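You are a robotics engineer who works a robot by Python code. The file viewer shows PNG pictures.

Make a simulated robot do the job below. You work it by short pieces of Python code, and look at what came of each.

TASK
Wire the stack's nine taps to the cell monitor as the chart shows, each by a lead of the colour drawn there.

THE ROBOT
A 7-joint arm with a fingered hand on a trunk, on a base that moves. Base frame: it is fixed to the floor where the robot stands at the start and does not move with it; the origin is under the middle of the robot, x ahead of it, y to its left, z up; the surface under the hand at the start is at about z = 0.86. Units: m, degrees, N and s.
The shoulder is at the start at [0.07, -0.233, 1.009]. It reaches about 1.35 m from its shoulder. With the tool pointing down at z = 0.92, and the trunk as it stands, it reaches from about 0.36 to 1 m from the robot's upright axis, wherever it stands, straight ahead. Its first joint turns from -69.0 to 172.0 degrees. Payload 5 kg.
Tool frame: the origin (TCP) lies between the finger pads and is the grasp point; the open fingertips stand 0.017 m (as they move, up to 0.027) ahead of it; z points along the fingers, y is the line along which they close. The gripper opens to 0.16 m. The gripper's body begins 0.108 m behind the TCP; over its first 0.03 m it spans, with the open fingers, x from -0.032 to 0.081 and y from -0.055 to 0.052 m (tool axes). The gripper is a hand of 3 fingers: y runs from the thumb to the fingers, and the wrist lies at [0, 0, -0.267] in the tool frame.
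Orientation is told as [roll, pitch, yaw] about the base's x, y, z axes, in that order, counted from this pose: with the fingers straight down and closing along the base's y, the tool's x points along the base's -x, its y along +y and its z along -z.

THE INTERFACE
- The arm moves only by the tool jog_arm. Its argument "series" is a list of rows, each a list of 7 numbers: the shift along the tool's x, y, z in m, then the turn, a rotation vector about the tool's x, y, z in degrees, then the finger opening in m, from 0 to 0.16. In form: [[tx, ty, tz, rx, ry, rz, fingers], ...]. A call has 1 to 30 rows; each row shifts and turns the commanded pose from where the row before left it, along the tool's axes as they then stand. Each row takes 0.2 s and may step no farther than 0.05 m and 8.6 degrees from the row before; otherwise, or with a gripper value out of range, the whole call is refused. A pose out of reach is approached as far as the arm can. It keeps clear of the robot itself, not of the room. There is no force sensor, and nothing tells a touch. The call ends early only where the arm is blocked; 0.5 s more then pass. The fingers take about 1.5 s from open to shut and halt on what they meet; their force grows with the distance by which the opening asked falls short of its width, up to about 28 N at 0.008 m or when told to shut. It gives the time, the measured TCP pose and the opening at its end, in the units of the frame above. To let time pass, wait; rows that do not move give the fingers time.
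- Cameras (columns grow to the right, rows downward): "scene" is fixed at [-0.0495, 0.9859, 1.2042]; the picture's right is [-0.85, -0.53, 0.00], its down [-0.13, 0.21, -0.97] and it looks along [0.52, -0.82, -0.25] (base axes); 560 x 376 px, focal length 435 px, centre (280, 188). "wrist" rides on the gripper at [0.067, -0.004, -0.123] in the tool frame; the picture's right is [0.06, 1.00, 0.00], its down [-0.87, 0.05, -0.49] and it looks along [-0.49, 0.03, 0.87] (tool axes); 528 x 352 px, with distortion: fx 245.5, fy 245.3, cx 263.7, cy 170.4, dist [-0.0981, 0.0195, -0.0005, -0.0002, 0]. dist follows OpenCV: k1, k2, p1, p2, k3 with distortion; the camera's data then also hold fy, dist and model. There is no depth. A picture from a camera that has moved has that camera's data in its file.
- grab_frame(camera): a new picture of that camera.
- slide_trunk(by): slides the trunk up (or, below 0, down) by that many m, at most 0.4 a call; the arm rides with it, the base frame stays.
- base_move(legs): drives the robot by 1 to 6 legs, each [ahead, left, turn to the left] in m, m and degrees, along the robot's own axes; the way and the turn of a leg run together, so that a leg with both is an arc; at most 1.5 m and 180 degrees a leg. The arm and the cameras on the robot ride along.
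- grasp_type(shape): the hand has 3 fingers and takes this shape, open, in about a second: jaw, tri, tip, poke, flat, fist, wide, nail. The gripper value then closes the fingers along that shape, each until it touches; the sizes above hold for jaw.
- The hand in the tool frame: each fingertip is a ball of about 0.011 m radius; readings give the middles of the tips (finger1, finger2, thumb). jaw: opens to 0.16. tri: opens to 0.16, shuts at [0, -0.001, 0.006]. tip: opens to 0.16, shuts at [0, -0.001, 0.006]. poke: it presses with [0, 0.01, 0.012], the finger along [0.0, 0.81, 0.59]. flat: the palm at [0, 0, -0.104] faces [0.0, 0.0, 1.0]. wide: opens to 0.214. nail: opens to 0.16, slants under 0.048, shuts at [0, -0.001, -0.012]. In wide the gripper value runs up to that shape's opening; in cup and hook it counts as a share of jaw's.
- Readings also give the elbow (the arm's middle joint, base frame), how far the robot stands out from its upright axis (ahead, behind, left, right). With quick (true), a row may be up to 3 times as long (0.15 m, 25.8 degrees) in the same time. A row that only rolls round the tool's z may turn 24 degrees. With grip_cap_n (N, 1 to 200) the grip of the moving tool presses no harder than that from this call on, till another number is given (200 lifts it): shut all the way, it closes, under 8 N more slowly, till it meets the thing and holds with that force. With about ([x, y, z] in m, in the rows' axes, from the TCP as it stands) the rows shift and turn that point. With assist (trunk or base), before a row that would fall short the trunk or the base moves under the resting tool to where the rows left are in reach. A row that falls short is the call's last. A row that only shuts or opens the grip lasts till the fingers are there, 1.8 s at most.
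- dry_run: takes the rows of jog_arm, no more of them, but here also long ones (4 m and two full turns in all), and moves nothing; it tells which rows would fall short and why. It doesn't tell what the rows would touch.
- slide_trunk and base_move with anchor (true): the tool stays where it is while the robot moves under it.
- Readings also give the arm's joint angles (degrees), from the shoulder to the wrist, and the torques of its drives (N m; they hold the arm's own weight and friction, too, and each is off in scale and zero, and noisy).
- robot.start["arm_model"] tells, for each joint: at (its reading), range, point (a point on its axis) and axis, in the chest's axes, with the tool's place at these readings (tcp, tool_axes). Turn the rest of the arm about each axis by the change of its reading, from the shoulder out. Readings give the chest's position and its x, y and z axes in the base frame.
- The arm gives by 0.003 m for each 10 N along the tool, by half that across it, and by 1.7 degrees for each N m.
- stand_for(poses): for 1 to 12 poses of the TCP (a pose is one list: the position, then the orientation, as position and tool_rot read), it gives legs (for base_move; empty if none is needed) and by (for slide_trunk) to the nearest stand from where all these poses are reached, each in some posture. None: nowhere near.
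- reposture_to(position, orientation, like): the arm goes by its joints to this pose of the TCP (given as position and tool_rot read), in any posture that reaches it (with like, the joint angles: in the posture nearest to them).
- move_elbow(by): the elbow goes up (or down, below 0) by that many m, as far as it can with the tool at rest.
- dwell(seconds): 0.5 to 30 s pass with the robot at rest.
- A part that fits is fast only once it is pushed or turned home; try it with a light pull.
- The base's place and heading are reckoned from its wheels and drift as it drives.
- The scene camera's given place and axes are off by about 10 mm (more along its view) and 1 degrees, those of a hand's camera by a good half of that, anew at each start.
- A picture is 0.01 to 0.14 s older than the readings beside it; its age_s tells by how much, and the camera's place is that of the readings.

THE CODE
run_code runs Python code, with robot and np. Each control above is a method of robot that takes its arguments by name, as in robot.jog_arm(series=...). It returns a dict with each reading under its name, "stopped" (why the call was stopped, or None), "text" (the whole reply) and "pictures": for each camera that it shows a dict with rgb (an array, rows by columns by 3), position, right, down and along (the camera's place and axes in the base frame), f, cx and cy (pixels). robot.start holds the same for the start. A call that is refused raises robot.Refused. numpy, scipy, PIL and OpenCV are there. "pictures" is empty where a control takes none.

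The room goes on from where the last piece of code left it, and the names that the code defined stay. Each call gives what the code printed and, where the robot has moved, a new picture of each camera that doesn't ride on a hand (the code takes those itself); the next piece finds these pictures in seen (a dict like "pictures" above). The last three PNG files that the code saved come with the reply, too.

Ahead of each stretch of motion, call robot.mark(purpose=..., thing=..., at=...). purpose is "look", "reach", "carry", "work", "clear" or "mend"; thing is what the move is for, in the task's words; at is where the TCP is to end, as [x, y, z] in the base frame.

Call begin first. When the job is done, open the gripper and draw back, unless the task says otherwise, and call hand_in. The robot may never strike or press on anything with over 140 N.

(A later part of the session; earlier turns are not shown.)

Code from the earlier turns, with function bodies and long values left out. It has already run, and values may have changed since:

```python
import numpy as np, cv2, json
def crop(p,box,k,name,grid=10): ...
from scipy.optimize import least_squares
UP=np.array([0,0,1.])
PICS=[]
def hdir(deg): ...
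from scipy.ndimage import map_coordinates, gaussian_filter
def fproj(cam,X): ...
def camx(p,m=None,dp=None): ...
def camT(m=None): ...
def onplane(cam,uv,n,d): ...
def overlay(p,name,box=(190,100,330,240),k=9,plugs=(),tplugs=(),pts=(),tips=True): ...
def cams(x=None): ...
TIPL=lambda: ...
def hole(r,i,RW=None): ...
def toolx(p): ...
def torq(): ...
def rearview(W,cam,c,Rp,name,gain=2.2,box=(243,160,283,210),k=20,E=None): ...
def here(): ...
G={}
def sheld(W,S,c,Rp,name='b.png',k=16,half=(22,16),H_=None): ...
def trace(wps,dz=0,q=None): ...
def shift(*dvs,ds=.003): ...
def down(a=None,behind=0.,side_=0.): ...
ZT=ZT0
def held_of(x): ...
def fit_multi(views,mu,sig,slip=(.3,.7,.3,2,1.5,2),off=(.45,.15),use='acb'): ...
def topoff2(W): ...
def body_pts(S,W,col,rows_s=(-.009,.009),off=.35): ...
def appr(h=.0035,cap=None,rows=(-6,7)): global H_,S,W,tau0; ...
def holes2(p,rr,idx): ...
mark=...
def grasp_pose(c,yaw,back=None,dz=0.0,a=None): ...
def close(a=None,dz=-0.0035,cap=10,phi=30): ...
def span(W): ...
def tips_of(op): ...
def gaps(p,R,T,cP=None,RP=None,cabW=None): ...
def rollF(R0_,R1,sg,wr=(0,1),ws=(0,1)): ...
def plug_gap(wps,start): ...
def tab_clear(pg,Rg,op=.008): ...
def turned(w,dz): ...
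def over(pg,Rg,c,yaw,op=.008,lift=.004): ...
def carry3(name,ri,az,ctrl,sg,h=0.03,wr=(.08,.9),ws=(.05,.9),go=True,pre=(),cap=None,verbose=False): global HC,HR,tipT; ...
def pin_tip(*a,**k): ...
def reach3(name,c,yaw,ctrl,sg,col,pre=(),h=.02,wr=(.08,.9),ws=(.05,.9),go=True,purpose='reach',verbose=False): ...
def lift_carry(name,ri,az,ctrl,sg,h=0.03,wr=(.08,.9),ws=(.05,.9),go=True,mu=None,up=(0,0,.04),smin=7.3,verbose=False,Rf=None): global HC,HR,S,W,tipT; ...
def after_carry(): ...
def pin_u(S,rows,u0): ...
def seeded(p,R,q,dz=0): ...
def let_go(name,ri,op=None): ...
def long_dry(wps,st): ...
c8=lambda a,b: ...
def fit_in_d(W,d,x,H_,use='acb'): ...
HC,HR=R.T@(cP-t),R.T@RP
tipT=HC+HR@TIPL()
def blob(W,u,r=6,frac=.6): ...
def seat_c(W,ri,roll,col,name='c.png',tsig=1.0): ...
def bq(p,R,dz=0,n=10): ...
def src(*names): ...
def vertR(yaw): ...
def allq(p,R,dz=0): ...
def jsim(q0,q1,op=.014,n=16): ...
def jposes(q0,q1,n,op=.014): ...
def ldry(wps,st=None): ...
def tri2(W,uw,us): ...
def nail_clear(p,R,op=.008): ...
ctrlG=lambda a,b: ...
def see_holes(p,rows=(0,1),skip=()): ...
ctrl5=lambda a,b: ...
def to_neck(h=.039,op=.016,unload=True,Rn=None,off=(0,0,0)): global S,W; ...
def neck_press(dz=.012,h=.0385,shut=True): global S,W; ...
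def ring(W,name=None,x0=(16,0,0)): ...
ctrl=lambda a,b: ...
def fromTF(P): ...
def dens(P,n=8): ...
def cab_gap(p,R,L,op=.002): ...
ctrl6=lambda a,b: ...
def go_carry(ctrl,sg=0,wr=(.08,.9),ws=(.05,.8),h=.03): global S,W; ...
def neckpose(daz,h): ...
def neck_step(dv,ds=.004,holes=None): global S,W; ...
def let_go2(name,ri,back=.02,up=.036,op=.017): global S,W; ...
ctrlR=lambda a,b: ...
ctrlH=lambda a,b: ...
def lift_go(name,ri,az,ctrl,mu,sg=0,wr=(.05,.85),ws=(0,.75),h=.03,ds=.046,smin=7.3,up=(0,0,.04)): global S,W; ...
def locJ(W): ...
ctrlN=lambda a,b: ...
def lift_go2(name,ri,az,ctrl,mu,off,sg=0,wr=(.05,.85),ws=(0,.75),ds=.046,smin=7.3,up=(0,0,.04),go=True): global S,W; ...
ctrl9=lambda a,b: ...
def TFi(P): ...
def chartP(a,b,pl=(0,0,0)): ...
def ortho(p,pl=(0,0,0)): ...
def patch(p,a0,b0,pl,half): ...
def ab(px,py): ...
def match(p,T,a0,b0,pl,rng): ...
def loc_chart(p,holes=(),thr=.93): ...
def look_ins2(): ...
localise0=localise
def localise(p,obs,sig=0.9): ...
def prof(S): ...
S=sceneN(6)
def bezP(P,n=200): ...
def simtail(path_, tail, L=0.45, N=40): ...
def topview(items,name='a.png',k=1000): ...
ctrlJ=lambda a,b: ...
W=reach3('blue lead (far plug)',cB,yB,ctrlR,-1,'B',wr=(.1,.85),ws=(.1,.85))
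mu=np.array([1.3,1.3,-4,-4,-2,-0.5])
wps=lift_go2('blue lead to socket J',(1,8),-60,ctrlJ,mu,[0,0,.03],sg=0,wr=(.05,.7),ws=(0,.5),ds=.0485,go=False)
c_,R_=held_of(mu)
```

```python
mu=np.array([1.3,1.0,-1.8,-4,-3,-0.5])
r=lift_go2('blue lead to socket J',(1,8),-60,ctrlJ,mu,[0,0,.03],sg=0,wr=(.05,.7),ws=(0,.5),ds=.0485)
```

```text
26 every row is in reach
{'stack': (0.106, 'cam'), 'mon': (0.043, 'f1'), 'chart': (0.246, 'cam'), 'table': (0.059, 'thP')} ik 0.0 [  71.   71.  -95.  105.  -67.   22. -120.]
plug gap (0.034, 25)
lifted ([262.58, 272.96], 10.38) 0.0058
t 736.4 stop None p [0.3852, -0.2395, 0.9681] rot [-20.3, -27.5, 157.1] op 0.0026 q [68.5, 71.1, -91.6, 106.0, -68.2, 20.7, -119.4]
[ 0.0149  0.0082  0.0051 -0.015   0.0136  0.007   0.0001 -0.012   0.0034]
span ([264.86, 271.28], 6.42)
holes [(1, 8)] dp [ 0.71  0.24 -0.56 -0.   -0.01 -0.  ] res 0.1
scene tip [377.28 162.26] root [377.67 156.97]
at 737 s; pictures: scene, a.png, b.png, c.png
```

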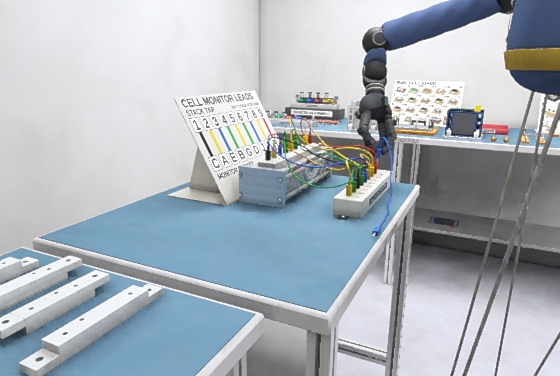

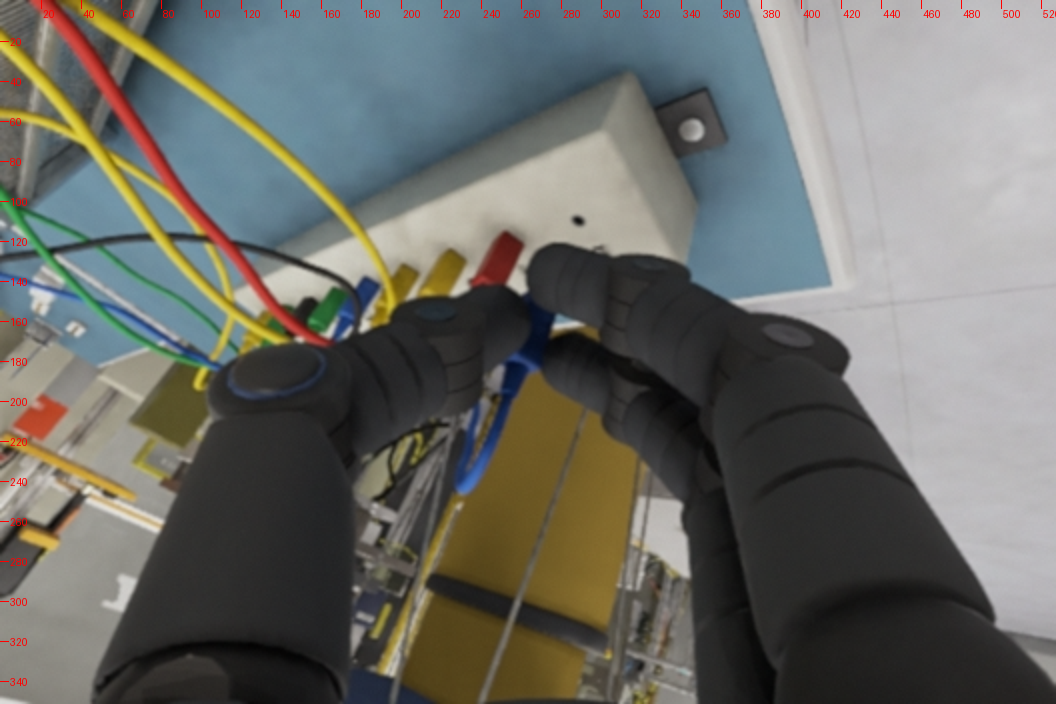

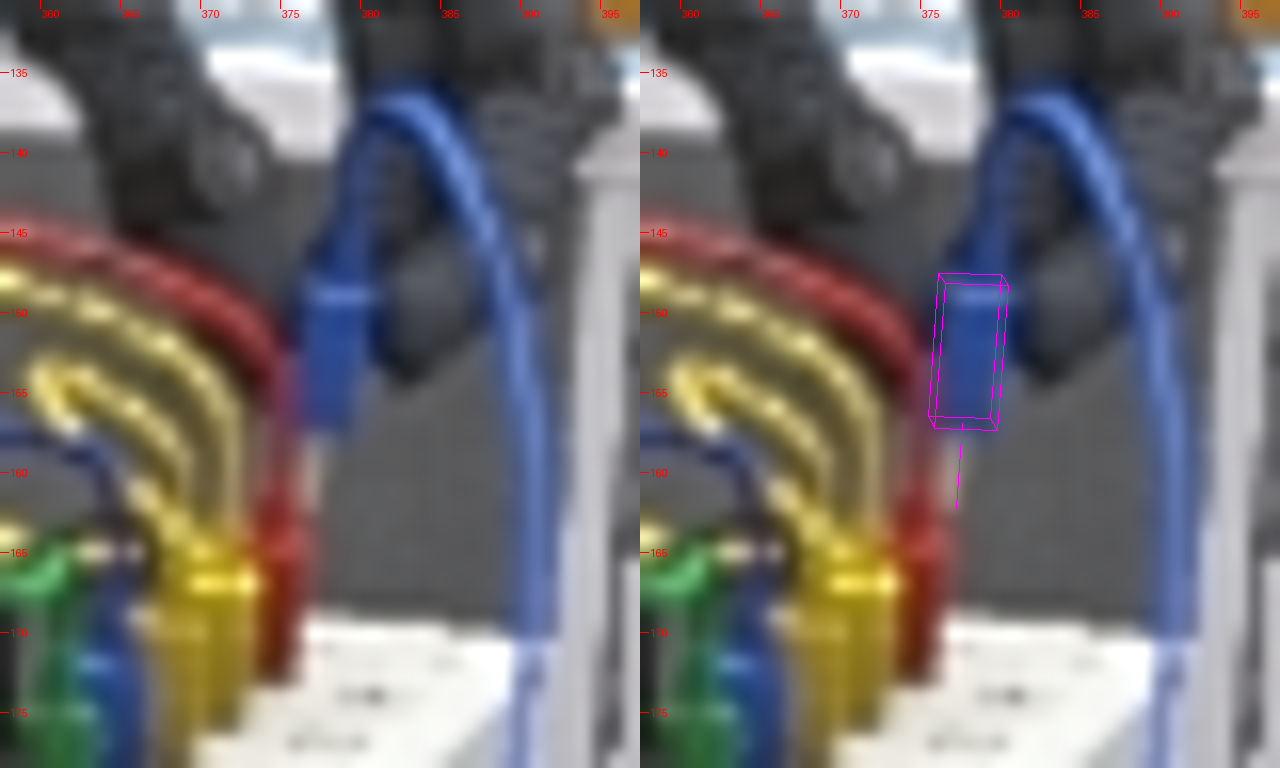

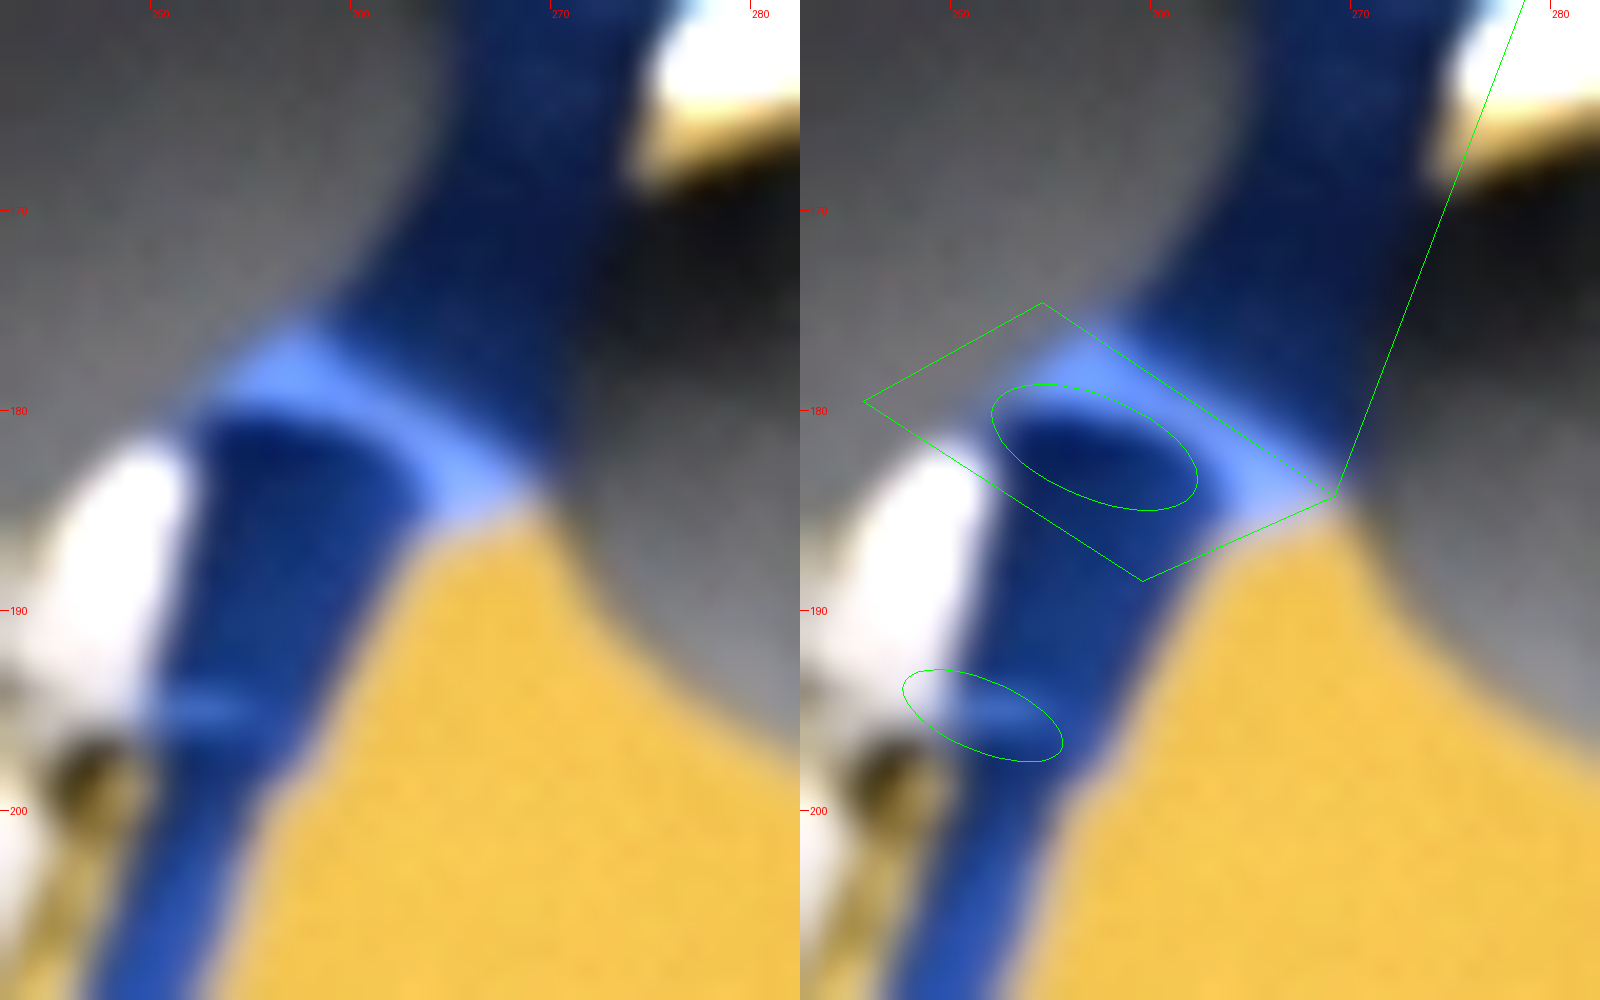

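```python
f=S['f32']; print(np.arange(374,383))
for v in range(147,166): print(v,f[v,374:383,1].round().astype(int),(f[v,374:383,2]-f[v,374:383,0]).round().astype(int), G['Sa']['f32'][v,374:380,1].round().astype(int))
print(fproj(cams(),hole(1,8))[0]); crop(S,(360,160,410,250),10,'a.png',grid=5); sp=body_pts(S,W,'B',off=.4)
W1_=W; S1_=S
```

```text
[374 375 376 377 378 379 380 381 382]
147 [74 72 70 54 50 65 68 46 49] [ 8 10 20 42 70 86 74 44 19] [90 93 90 89 90 89]
148 [68 66 66 80 74 70 74 59 67] [ 2 13 31 59 85 95 82 52 25] [86 92 90 90 90 90]
149 [ 60  56  56  87 117 117 113  78  63] [-12  11  39  72  96 102  90  60  30] [82 88 88 88 88 88]
150 [49 44 42 65 78 74 73 48 48] [-36   0  41  79 100 104  90  60  30] [86 86 90 90 90 90]
151 [56 32 42 70 72 69 69 34 42] [-59 -16  36  80 102 104  87  55  26] [92 90 88 90 90 90]
152 [60 34 40 69 74 76 78 36 39] [-68 -31  29  79 102 101  82  50  22] [72 94 90 90 90 92]
153 [43 57 66 68 72 73 82 48 29] [-62 -37  22  75  98  96  73  41  18] [54 82 88 90 90 92]
154 [28 58 64 66 72 73 88 89 54] [-49 -36  16  71  94  86  59  29  11] [66 70 86 89 91 91]
155 [39 55 62 67 71 75 96 97 77] [-39 -31  14  66  88  76  46  19   6] [77 64 84 87 88 90]
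156 [51 55 58 62 67 72 92 94 93] [-33 -26  11  58  78  66  37  13   4] [83 64 83 86 88 89]
157 [80 62 60 69 72 70 90 93 91] [-32 -28   0  39  57  50  28  10   3] [81 65 83 86 88 89]
158 [ 86  65  78 108 102  83  91  91  90] [-33 -34 -17  11  26  26  16   6   2] [80 66 81 84 86 88]
159 [ 86  64  89 132 108  89  91  91  91] [-37 -43 -32 -11   4   8   6   3   2] [82 64 81 84 87 89]
160 [ 86  65  98 141 106  89  90  90  90] [-46 -55 -45 -22  -6   1   2   2   2] [82 62 80 84 87 89]
161 [ 82  62 101 139  95  91  94  93  93] [-59 -70 -56 -29  -8   0   2   2   1] [76 65 88 86 86 90]
162 [ 57  50  90 122  93  92  94  93  93] [-71 -79 -63 -32  -8   0   2   2   2] [52 49 78 82 86 90]
163 [48 44 72 85 88 92 91 94 93] [-86 -90 -72 -37 -10   0   2   2   2] [44 46 77 82 84 88]
164 [55 57 85 85 84 89 92 94 90] [-105 -103  -82  -45  -14   -2    2    2    1] [56 60 86 82 82 88]
165 [70 72 78 86 84 87 91 91 91] [-118 -109  -86  -48  -16   -2    1    1    2] [72 74 78 82 83 86]
[376.9748 170.6765]
-0.009 149 376.36 381.28 centre 378.82 model 378.61
0.009 155 376.57 380.07 centre 378.32 model 378.17
at 737 s; pictures: a.png
```

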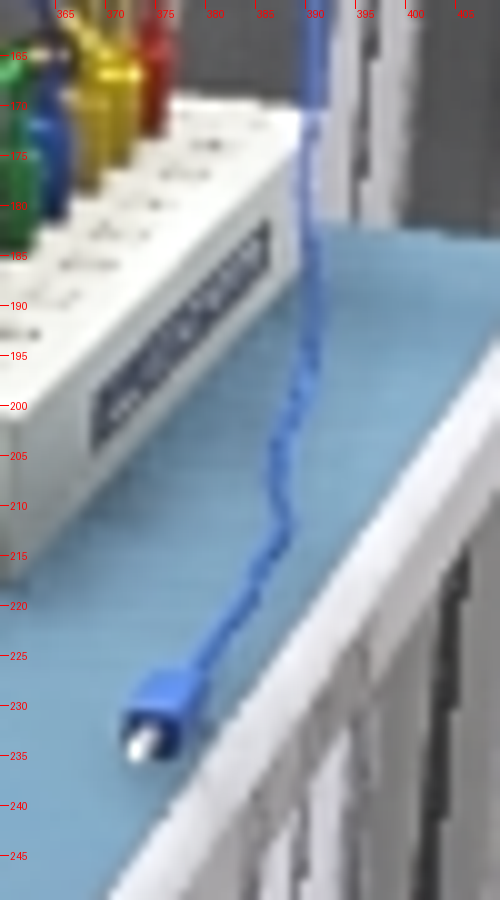

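```python
sp1=[(.0225,(377.03,160.2),(.12,9)),(.0285,(376.88,162.3),(.2,.25)),(-.0105,(378.85,149.3),(.2,9))]
fit_multi([(W1_,sp1)],mu,[1.5,1.5,1.5,6,4,4],off=(.4,.1),use='acrb'); sheld(W,S,HC,HR,half=(20,24),k=16); rearview(W,camT(),HC,HR,'c.png',2.2); print((toolx(W)[1]@HR[:,0]).round(3))
crop(W,(270,25,380,135),9,'a.png',grid=10); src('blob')
print([(p['id'],fproj(camx(p),hole(1,8))[0].round().tolist(),'dp' in p) for p in PICS[331:344]])
```

```text
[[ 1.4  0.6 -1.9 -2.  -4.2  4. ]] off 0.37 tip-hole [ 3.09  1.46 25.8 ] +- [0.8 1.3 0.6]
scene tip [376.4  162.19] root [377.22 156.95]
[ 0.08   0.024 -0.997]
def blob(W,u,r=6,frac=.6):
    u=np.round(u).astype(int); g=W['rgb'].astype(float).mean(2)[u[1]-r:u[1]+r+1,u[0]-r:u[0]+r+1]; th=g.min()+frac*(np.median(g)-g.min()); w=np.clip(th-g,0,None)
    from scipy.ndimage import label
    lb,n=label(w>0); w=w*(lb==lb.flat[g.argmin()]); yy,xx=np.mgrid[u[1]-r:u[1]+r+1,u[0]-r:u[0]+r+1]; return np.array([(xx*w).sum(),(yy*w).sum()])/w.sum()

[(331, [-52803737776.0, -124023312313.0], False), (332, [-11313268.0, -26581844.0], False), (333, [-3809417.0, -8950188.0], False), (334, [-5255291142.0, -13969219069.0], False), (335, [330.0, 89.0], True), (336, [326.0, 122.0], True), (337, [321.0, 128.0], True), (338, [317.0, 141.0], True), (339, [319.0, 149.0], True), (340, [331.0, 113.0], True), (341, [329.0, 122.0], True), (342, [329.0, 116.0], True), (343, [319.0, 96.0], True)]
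at 737 s; pictures: b.png, c.png, a.png
```

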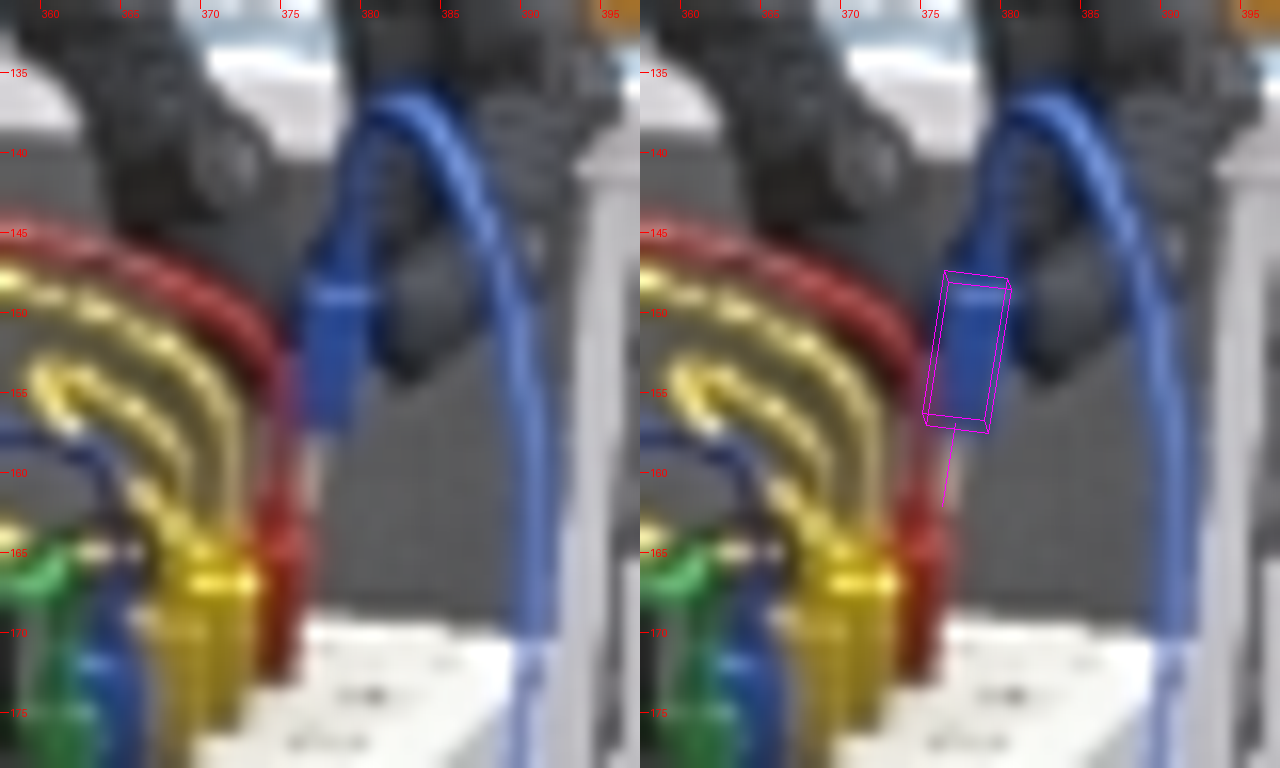

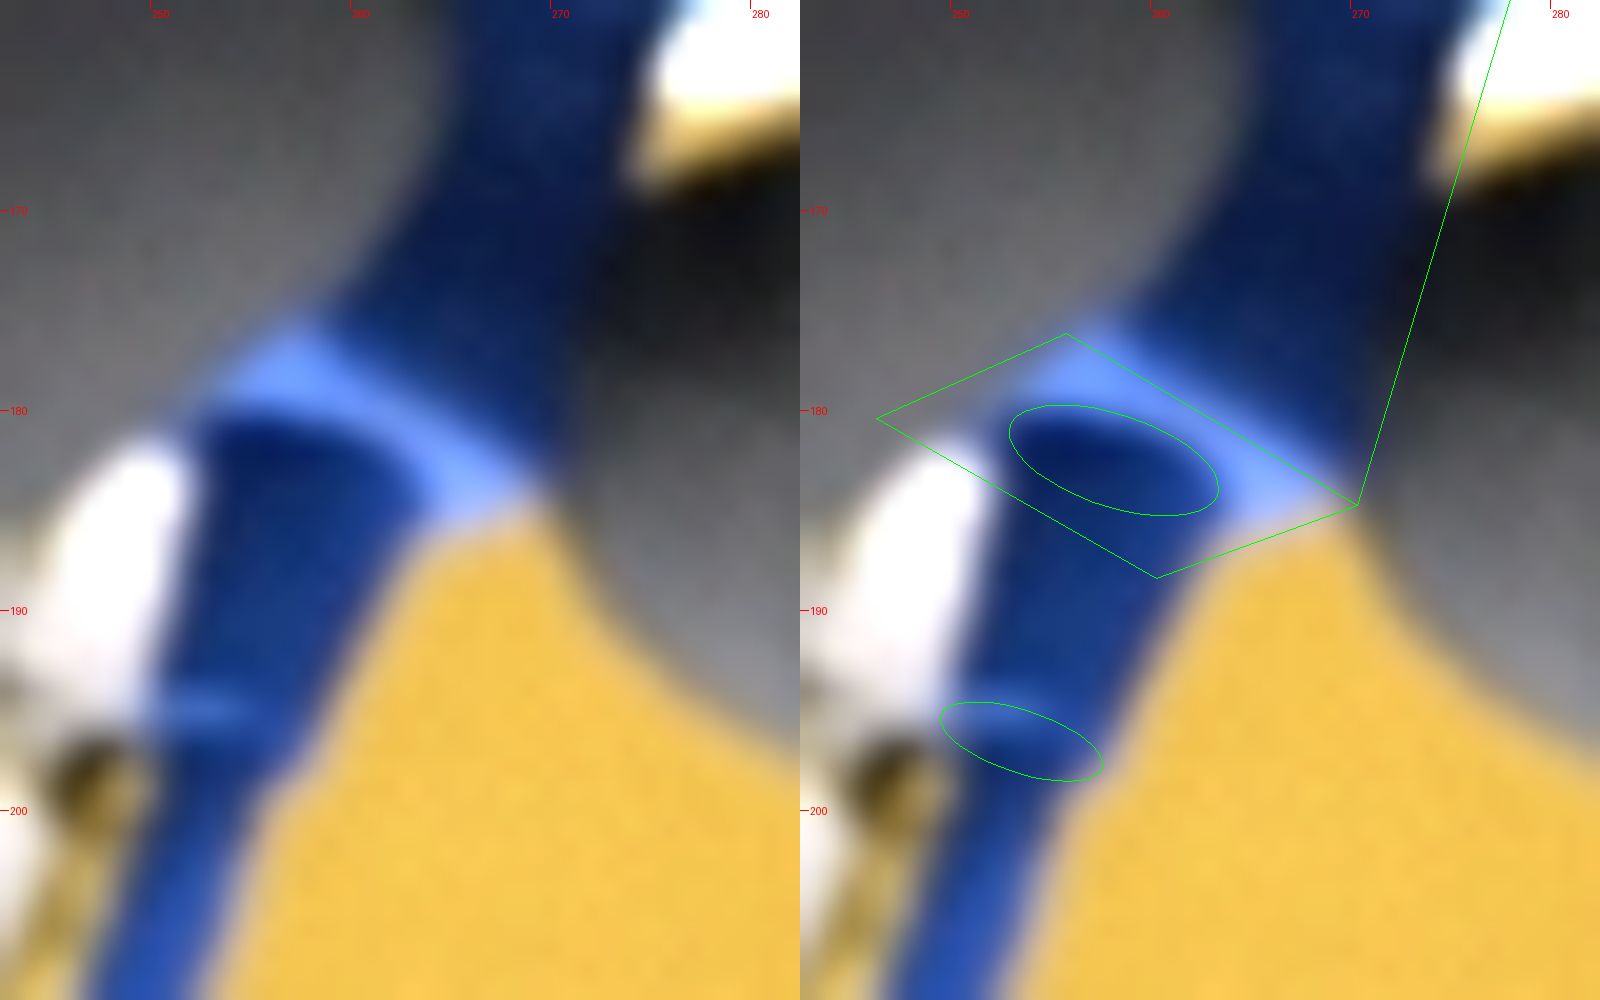

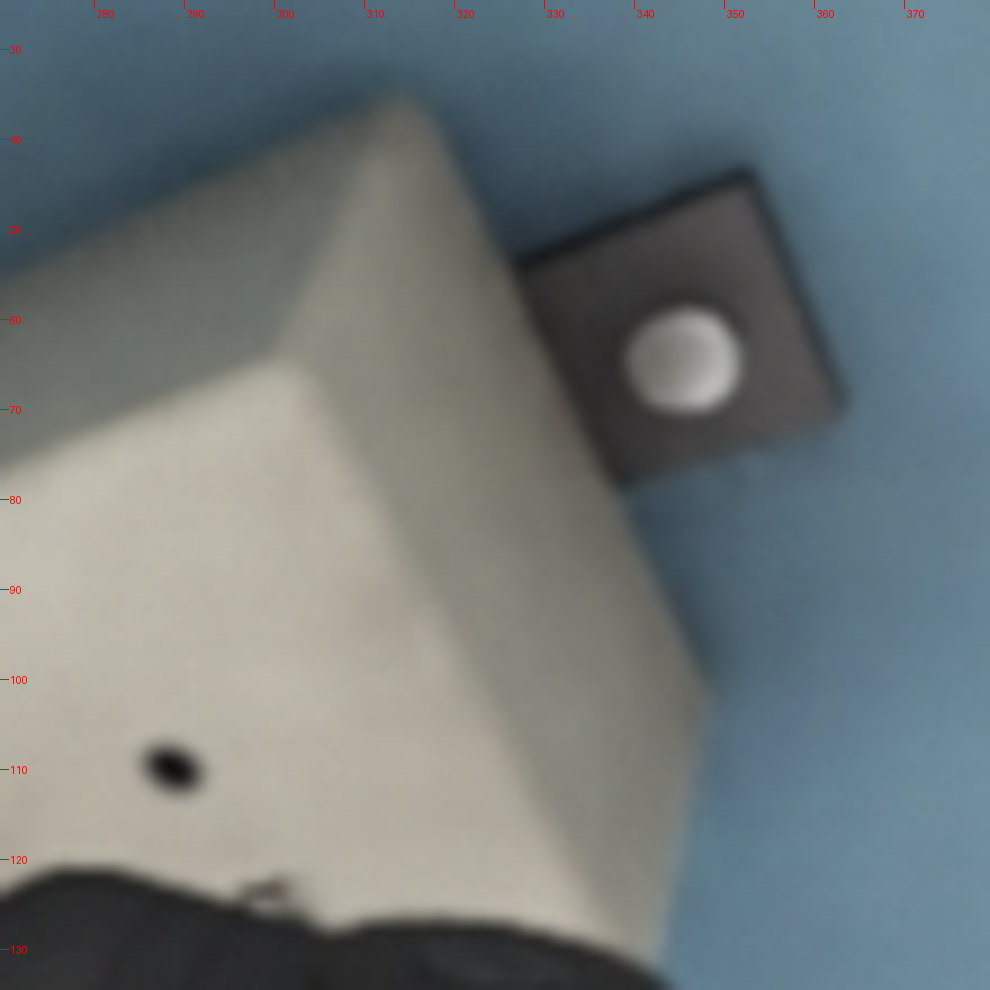

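```python
from scipy.ndimage import label, zoom
def screw(p,X):
    u=fproj(camx(p),X)[0]; r=11; iu,iv=np.round(u).astype(int); g=p['rgb'].astype(float).min(2)[iv-r:iv+r+1,iu-r:iu+r+1]
    Z=cv2.resize(g,None,fx=5,fy=5,interpolation=cv2.INTER_CUBIC); c=np.array([r*5+2.,r*5+2.])
    for it in range(3):
        pts=[]
        for a in np.arange(0,360,10):
            d=hdir(a)[:2]; s=np.arange(10,52); v=map_coordinates(Z,(c[None]+s[:,None]*d).T[::-1],order=1,mode='nearest'); gr=-np.gradient(gaussian_filter1d(v,2)); i=gr.argmax(); pts.append(c+s[i]*d)
        c=np.array(cv2.fitEllipse(np.array(pts,np.float32))[0])
    return (c-2)/5+[iu-r,iv-r]
from scipy.ndimage import gaussian_filter1d
X0=onplane(camx(W),[(345.5,64.6)],UP,ZT+.005)[0]; ids=[335,336,337,340,341,342,343,W['id']]
so={i:screw(PICS[i],X0) for i in ids}; jo={i:blob(PICS[i],fproj(camx(PICS[i]),hole(1,8))[0],5) for i in ids}
def g(x):
    r=[]
    for j,i in enumerate(ids):
        d=x[3+6*j:9+6*j]; C=camx(PICS[i],None,d); r+=[(fproj(C,X0+x[:3]/1e3)[0]-so[i])/.2,(fproj(C,hole(1,8))[0]-jo[i])/.2,(d-G['dp0'])/np.array([.7,.7,.7,.08,.08,.08])]
    return np.concatenate(r+[x[2:3]/3])
o=least_squares(g,np.r_[np.zeros(3),np.tile(G['dp0'],len(ids))]); SCR=X0+o.x[:3]/1e3; print(SCR,o.x[3:].reshape(-1,6)[:,:3].round(2),np.abs(o.fun[:-1].reshape(-1,10)[:,:4]).max(1).round(1))
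def loc_mon(p,obs=None):
    obs=holes2(p,1,[8]) if obs is None else obs; s=screw(p,SCR)
    def g(d): C=camx(p,None,d); return np.r_[(fproj(C,SCR)[0]-s)/.2,np.ravel([(fproj(C,hole(1,8))[0]-o[3])/.2 for o in obs]),(d-G['dp0'])/np.array([.8,.8,.8,.08,.08,.08])]
    o=least_squares(g,G['dp0'].copy()); p['dp']=o.x; print('screw',s.round(1),len(obs),'dp',o.x.round(2),'res',np.abs(o.fun[:-6]).max().round(1))
def localise(p,obs,sig=0.9):
    if G['ri'][0]==0: loc_chart(p,[o for o in obs if o[0]==0])
    else: loc_mon(p,[o for o in obs if o[0]==1])
loc_mon(W); fit_multi([(W1_,sp1)],mu,[1.5,1.5,1.5,6,4,4],off=(.4,.1),use='acrb')
```

```text
[0.3771 0.3749 0.3794] [[-0.45 -0.33 -0.45]
 [ 0.93  0.42  0.25]
 [ 0.49 -1.5  -1.03]
 [-0.56  1.38 -0.25]
 [-1.    1.07  0.48]
 [ 0.99 -0.28  0.36]
 [ 0.71 -1.15  0.49]
 [ 0.33  0.77 -1.39]] [2.  2.5 0.5 1.3 1.8 1.4 3.1 2.5]
screw [171.8  33.9] 1 dp [ 0.19  0.9  -1.61  0.04  0.28  0.32] res 2.5
[[ 1.1  0.8 -1.5 -1.9 -4.7  4.2]] off 0.37 tip-hole [ 2.98  1.62 25.06] +- [0.8 1.3 0.5]
at 737 s; pictures: none, as the robot has not moved
```

```python
localise0(W,[(1,8,W,blob(W,(288.7,110),5))])
X0=np.ravel(onplane(camx(W),[(345.5,64.6)],UP,ZT+.005)); print(X0)
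so={i:screw(PICS[i],X0) for i in ids}; jo={i:blob(PICS[i],fproj(camx(PICS[i]),hole(1,8))[0],5) for i in ids}
o=least_squares(g,np.r_[np.zeros(3),np.tile(G['dp0'],len(ids))]); SCR=X0+o.x[:3]/1e3; print(SCR,o.x[3:].reshape(-1,6)[:,:3].round(2),np.abs(o.fun[:-1].reshape(-1,10)[:,:4]).max(1).round(1))
loc_mon(W); fit_multi([(W1_,sp1)],mu,[1.5,1.5,1.5,6,4,4],off=(.4,.1),use='acrb')
```

```text
holes [(1, 8)] dp [ 0.7   0.24 -0.55 -0.   -0.01 -0.  ] res 0.1
[ 0.3773 -0.2698  0.8656]
[ 0.3782 -0.2704  0.8674] [[ 0.49 -0.69  0.82]
 [ 0.54  0.4   0.01]
 [-1.84 -0.07 -3.42]
 [ 0.2   1.    0.63]
 [-0.48  0.63  1.26]
 [ 0.38 -0.06 -0.28]
 [ 0.4  -0.58 -0.18]
 [ 0.73  0.15 -0.43]] [1.3 0.8 4.1 0.4 0.7 0.4 0.6 0.4]
screw [345.4  64.7] 1 dp [ 0.74  0.14 -0.44 -0.01 -0.   -0.01] res 0.4
[[ 1.4  0.6 -1.9 -2.  -4.3  4. ]] off 0.37 tip-hole [ 3.13  1.36 25.92] +- [0.8 1.3 0.6]
at 737 s; pictures: none, as the robot has not moved
```

```python
ids.remove(337); o=least_squares(g,np.r_[np.zeros(3),np.tile(G['dp0'],len(ids))]); SCR=X0+o.x[:3]/1e3; print(SCR,np.abs(o.fun[:-1].reshape(-1,10)[:,:4]).max(1).round(1))
loc_mon(W); fit_multi([(W1_,sp1)],mu,[1.5,1.5,1.5,6,4,4],off=(.4,.1),use='acrb')
try: sp2=appr(h=.004)
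except Exception as e_: print('ERR',e_)
print(span(W))
```

```text
[ 0.3778 -0.2701  0.8667] [0.6 0.4 0.6 0.3 0.4 0.4 0.5]
screw [345.4  64.7] 1 dp [ 0.62  0.27 -0.59 -0.01 -0.   -0.01] res 0.5
[[ 1.4  0.6 -1.9 -1.9 -4.3  4. ]] off 0.36 tip-hole [ 3.09  1.44 25.8 ] +- [0.8 1.3 0.6]
screw [332.6  72.5] 0 dp [-0.49  0.17  0.29 -0.    0.01 -0.  ] res 0.1
[-1.33 -1.78  4.8 ] [ 0.0149  0.0082  0.0051 -0.015   0.0136  0.007   0.0001 -0.012   0.0034]
scene tip [377.72 169.05] root [378.09 163.82]
hole 376.97 170.68
[373 374 375 376 377 378 379 380 381]
164 [113  53  56  85  73  77  78  83  85] [111  55  57  85  85  84  89  92  94]
165 [100  67  69  73  87 129 104  84  83] [96 70 72 78 86 84 87 91 91]
166 [159  76  44  50  82 141 106  84  86] [158  76  43  56  79  84  87  92  91]
167 [230 107  40  54  95 147 104  82  85] [233 107  39  56  76  79  86  90  89]
168 [156  75  40  54 100 140  98  74  77] [154  74  40  54  83  84  87  80  79]
169 [135  66  39  70 148 162 142 114 113] [132  65  39  77 161 159 154 124 118]
170 [136  67  37 100 227 228 230 232 235] [135  66  37 109 248 247 247 248 250]
171 [119  61  40  94 196 197 221 227 230] [117  60  39 103 216 216 234 239 240]
172 [113  55  48 125 219 222 229 230 225] [112  55  50 135 233 234 233 234 232]
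-0.009 156 377.06 381.12 centre 379.09 model 378.95
0.009 162 377.3 380.76 centre 379.03 model 378.54
([264.84, 271.25], 6.41)
at 739 s; pictures: scene, a.png, b.png, c.png
```

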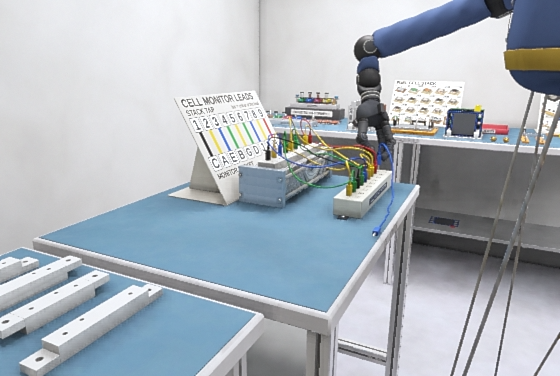

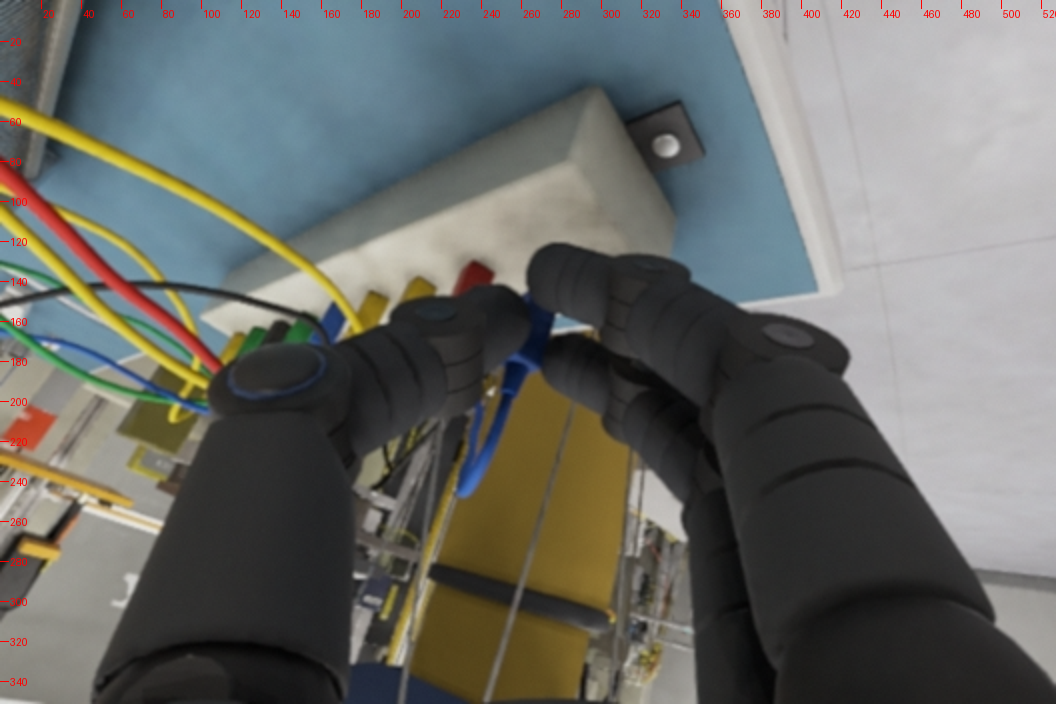

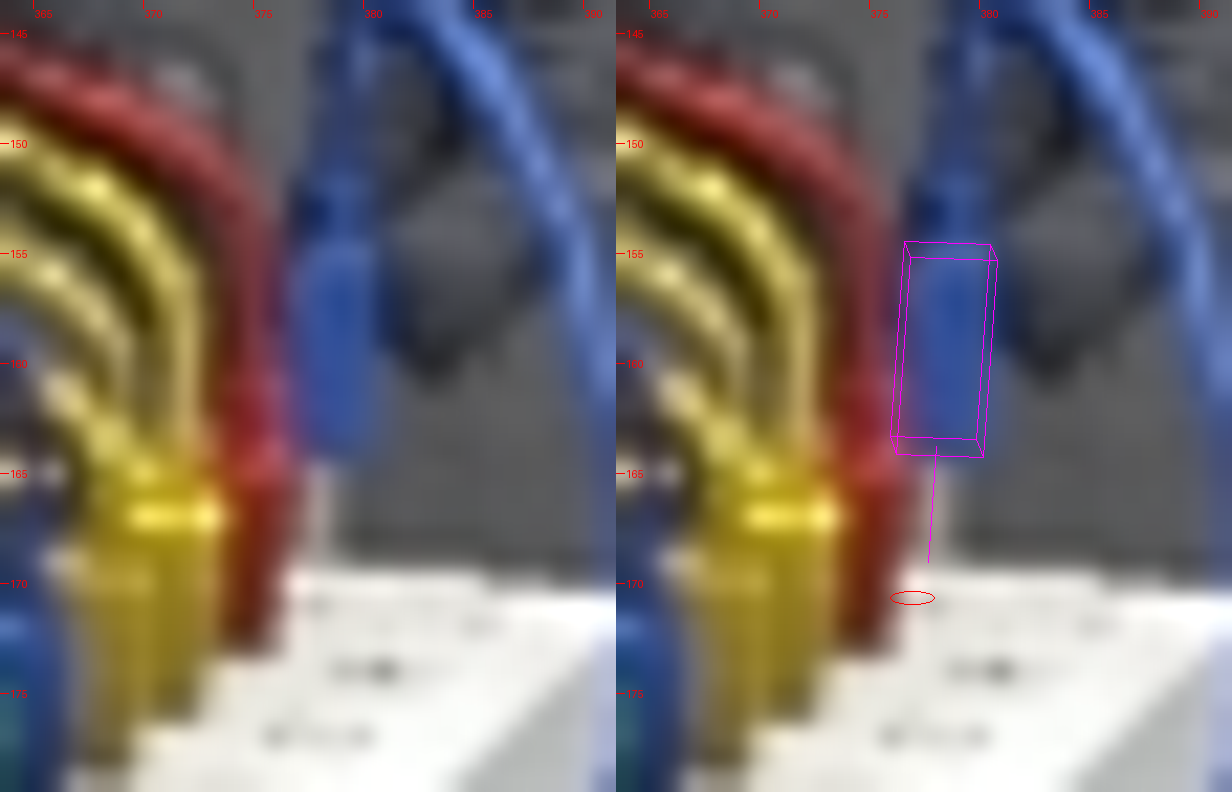

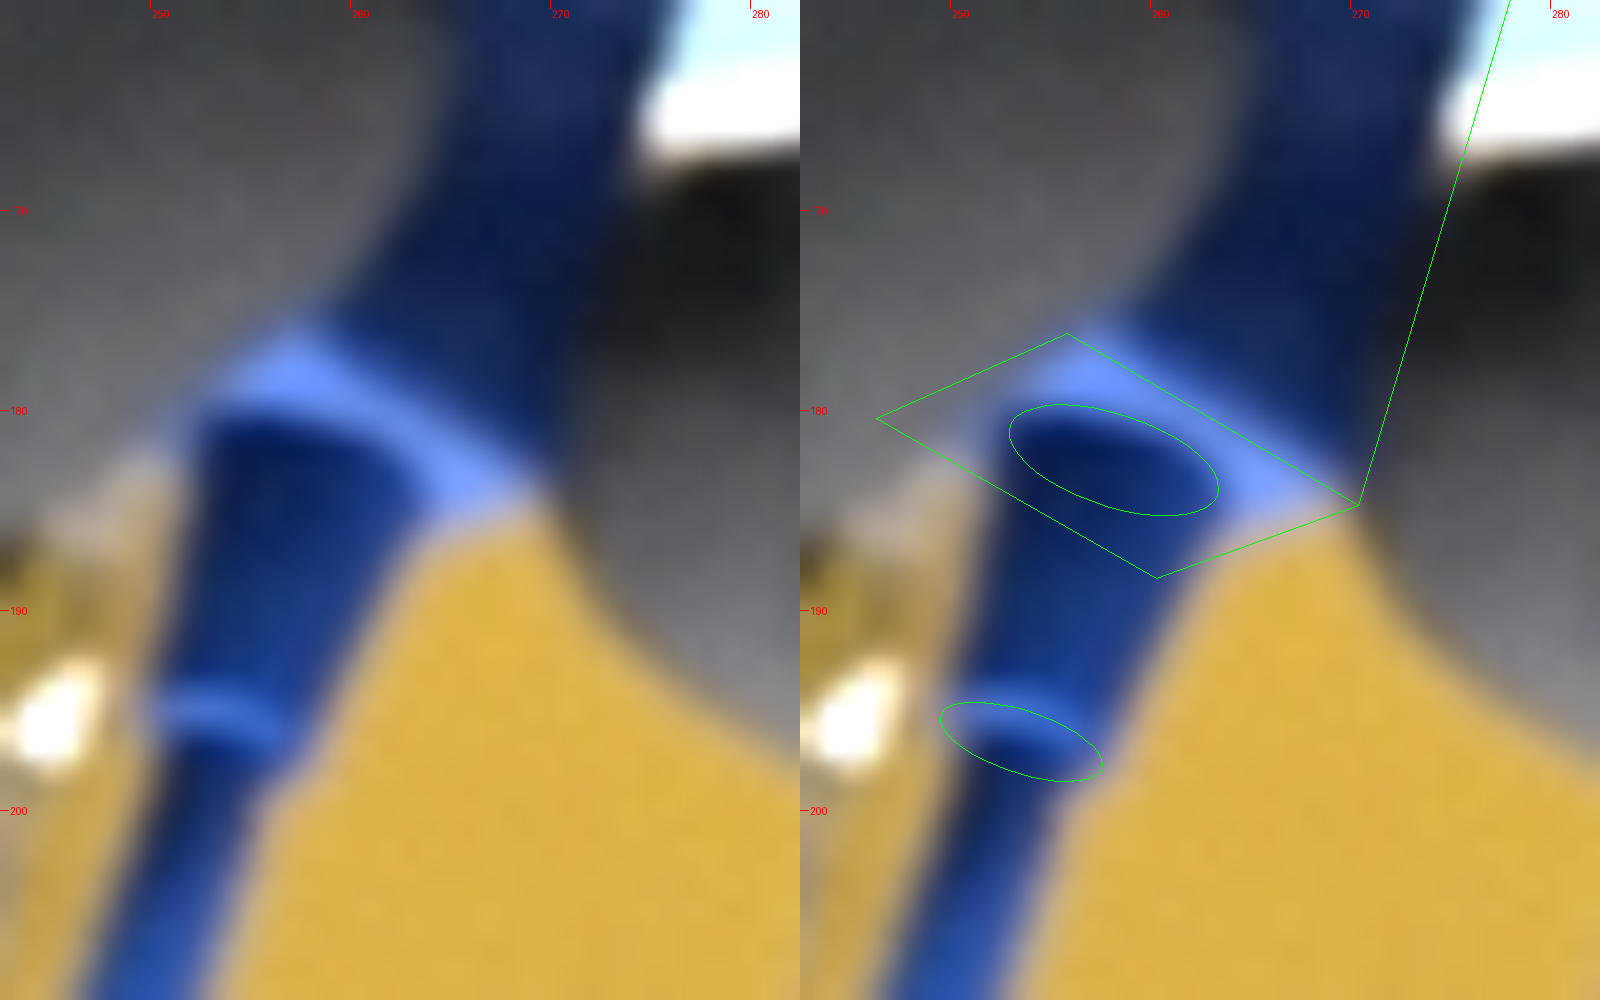

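```python
W2_=W; sp2=[(.0225,(378.05,166.8),(.12,9)),(-.0105,(379.1,156),(.25,9))]
fit_multi([(W1_,sp1),(W2_,sp2)],mu,[1.5,1.5,1.5,6,4,4],slip=(.2,.3,.2,1,.8,.8),off=(.45,.08),use='acrb'); print((toolx(W)[1]@HR[:,0]).round(3), (HC*1e3).round(1),(tipT*1e3).round(1))
```

```text
[[ 1.2  0.7 -1.5 -0.9 -5.   4.2]
 [ 1.2  0.7 -1.5 -1.  -5.   4.4]] off 0.42 tip-hole [-0.54 -2.31  4.95] +- [0.7 1.1 0.5]
[ 0.012 -0.009 -1.   ] [-7.9  0.6 14.5] [ 7.7  7.8 38.4]
at 739 s; pictures: none, as the robot has not moved
```

```python
mark('work','blue lead into socket J',here()[0]+[0,0,-.02])
tau0=torq(); W=shift([0.6,1.8,-1.6],[0,0,-1.9],[0,0,-5.6])
```

```text
screw [335.3  80.6] 0 dp [ 0.32  0.88 -0.03  0.01 -0.    0.  ] res 0.1
tip-hole [ 1.46 -0.14 -2.26] F [-0.3 -0.1  1.5] tips y [ 0.0082  0.0136 -0.012 ] h [21.2 33.8 35.2]
scene tip [376.47 171.34] root [376.87 166.13]
scene hole [376.97 170.68]
at 740 s; pictures: scene, b.png, c.png, a.png
```

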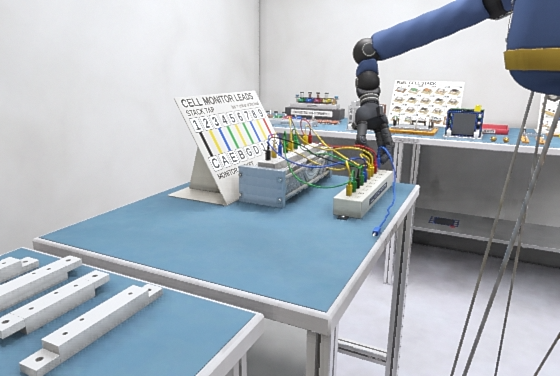

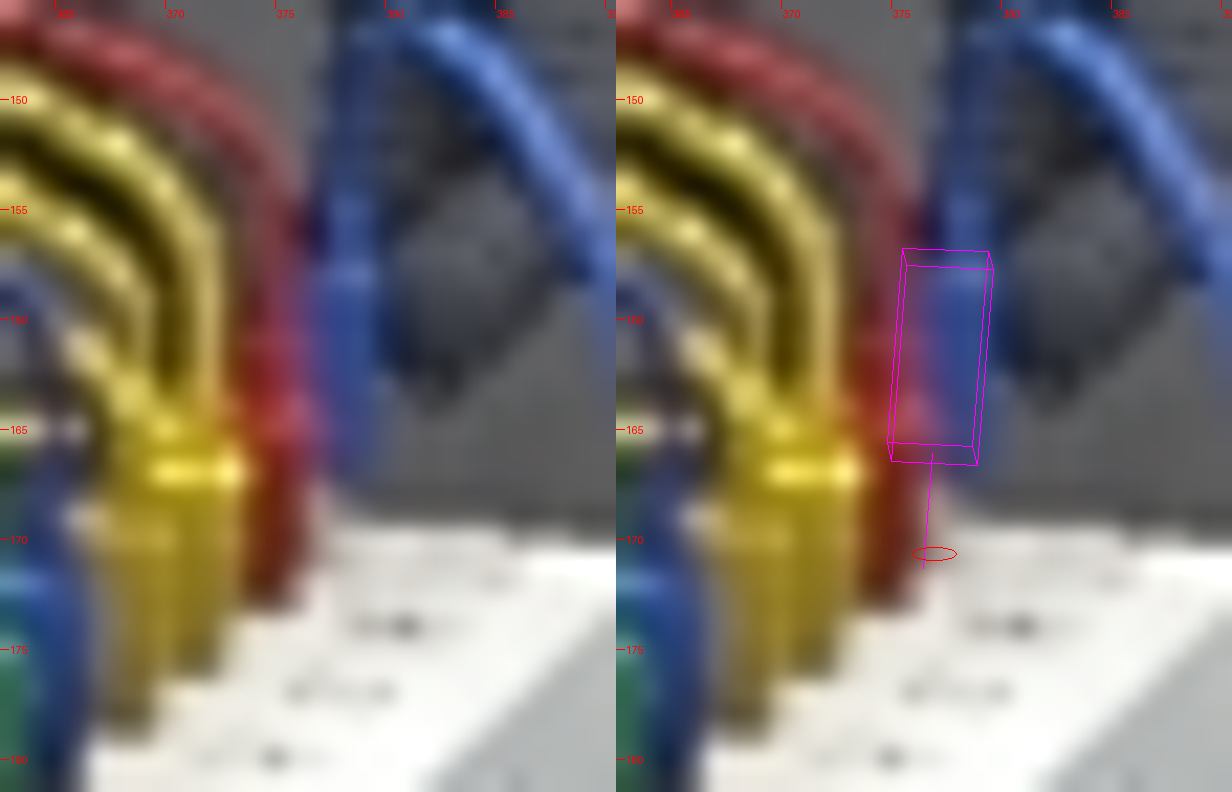

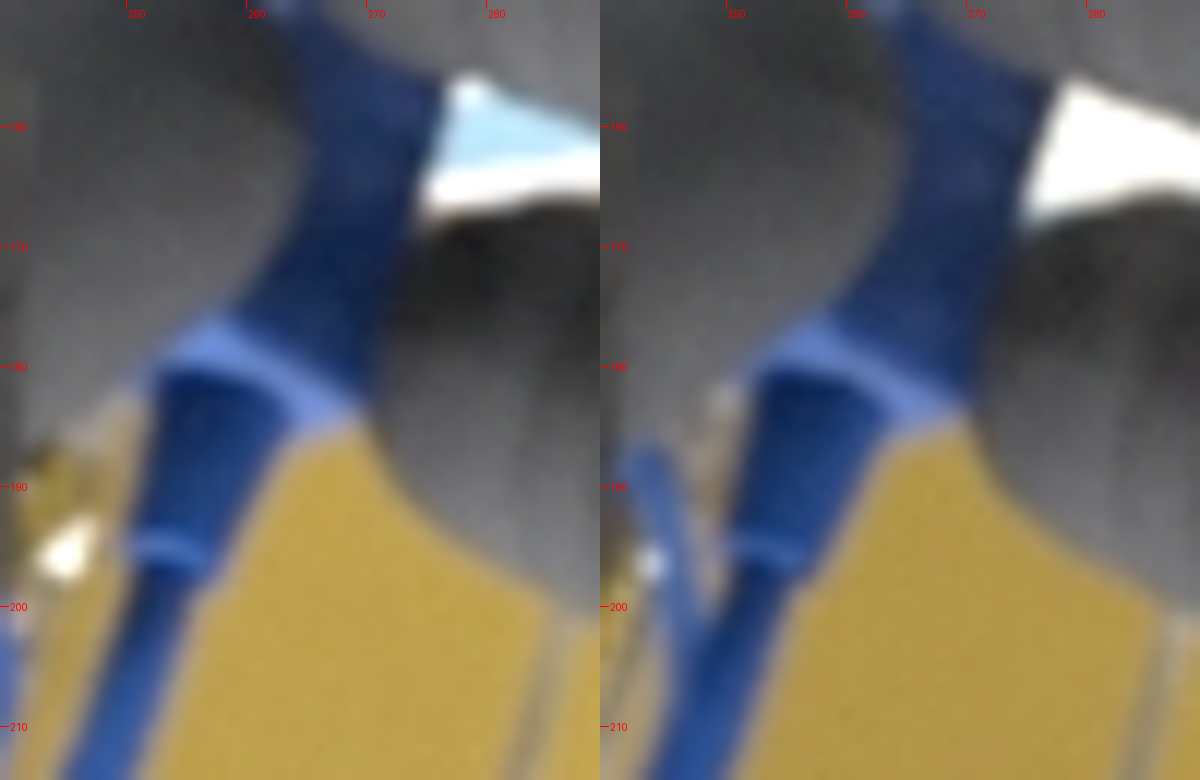

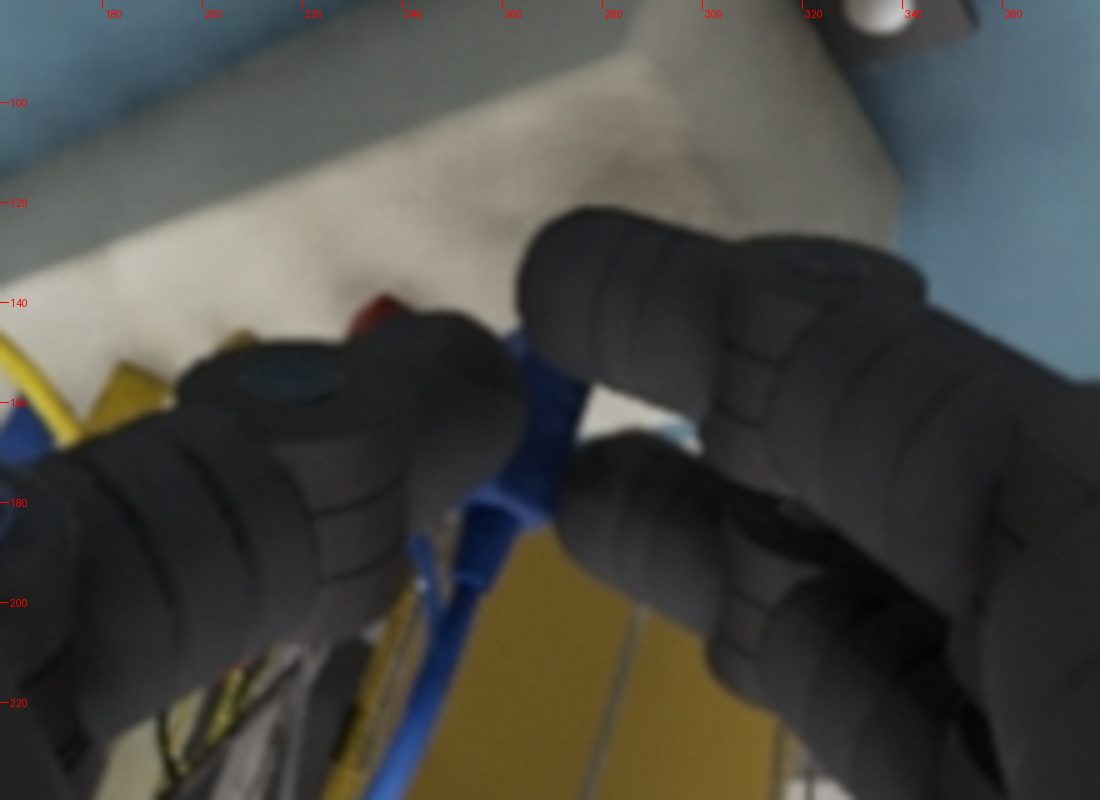

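```python
W=shift([-0.8,0,-3.2]); o=topoff2(W)
```

```text
screw [334.2  81.3] 0 dp [-0.06  1.21  0.36  0.01  0.   -0.  ] res 0.2
tip-hole [-0.41  0.03 -5.33] F [ 0.6 -0.5  4.1] tips y [ 0.0082  0.0151 -0.0106] h [18.2 30.5 31.4]
scene tip [376.98 172.43] root [377.39 167.23]
scene hole [376.97 170.68]
top off xy, proud [-1.43  0.14 11.26] slip in picture [ 0.5  -0.66]
at 741 s; pictures: scene, b.png, c.png, a.png
```

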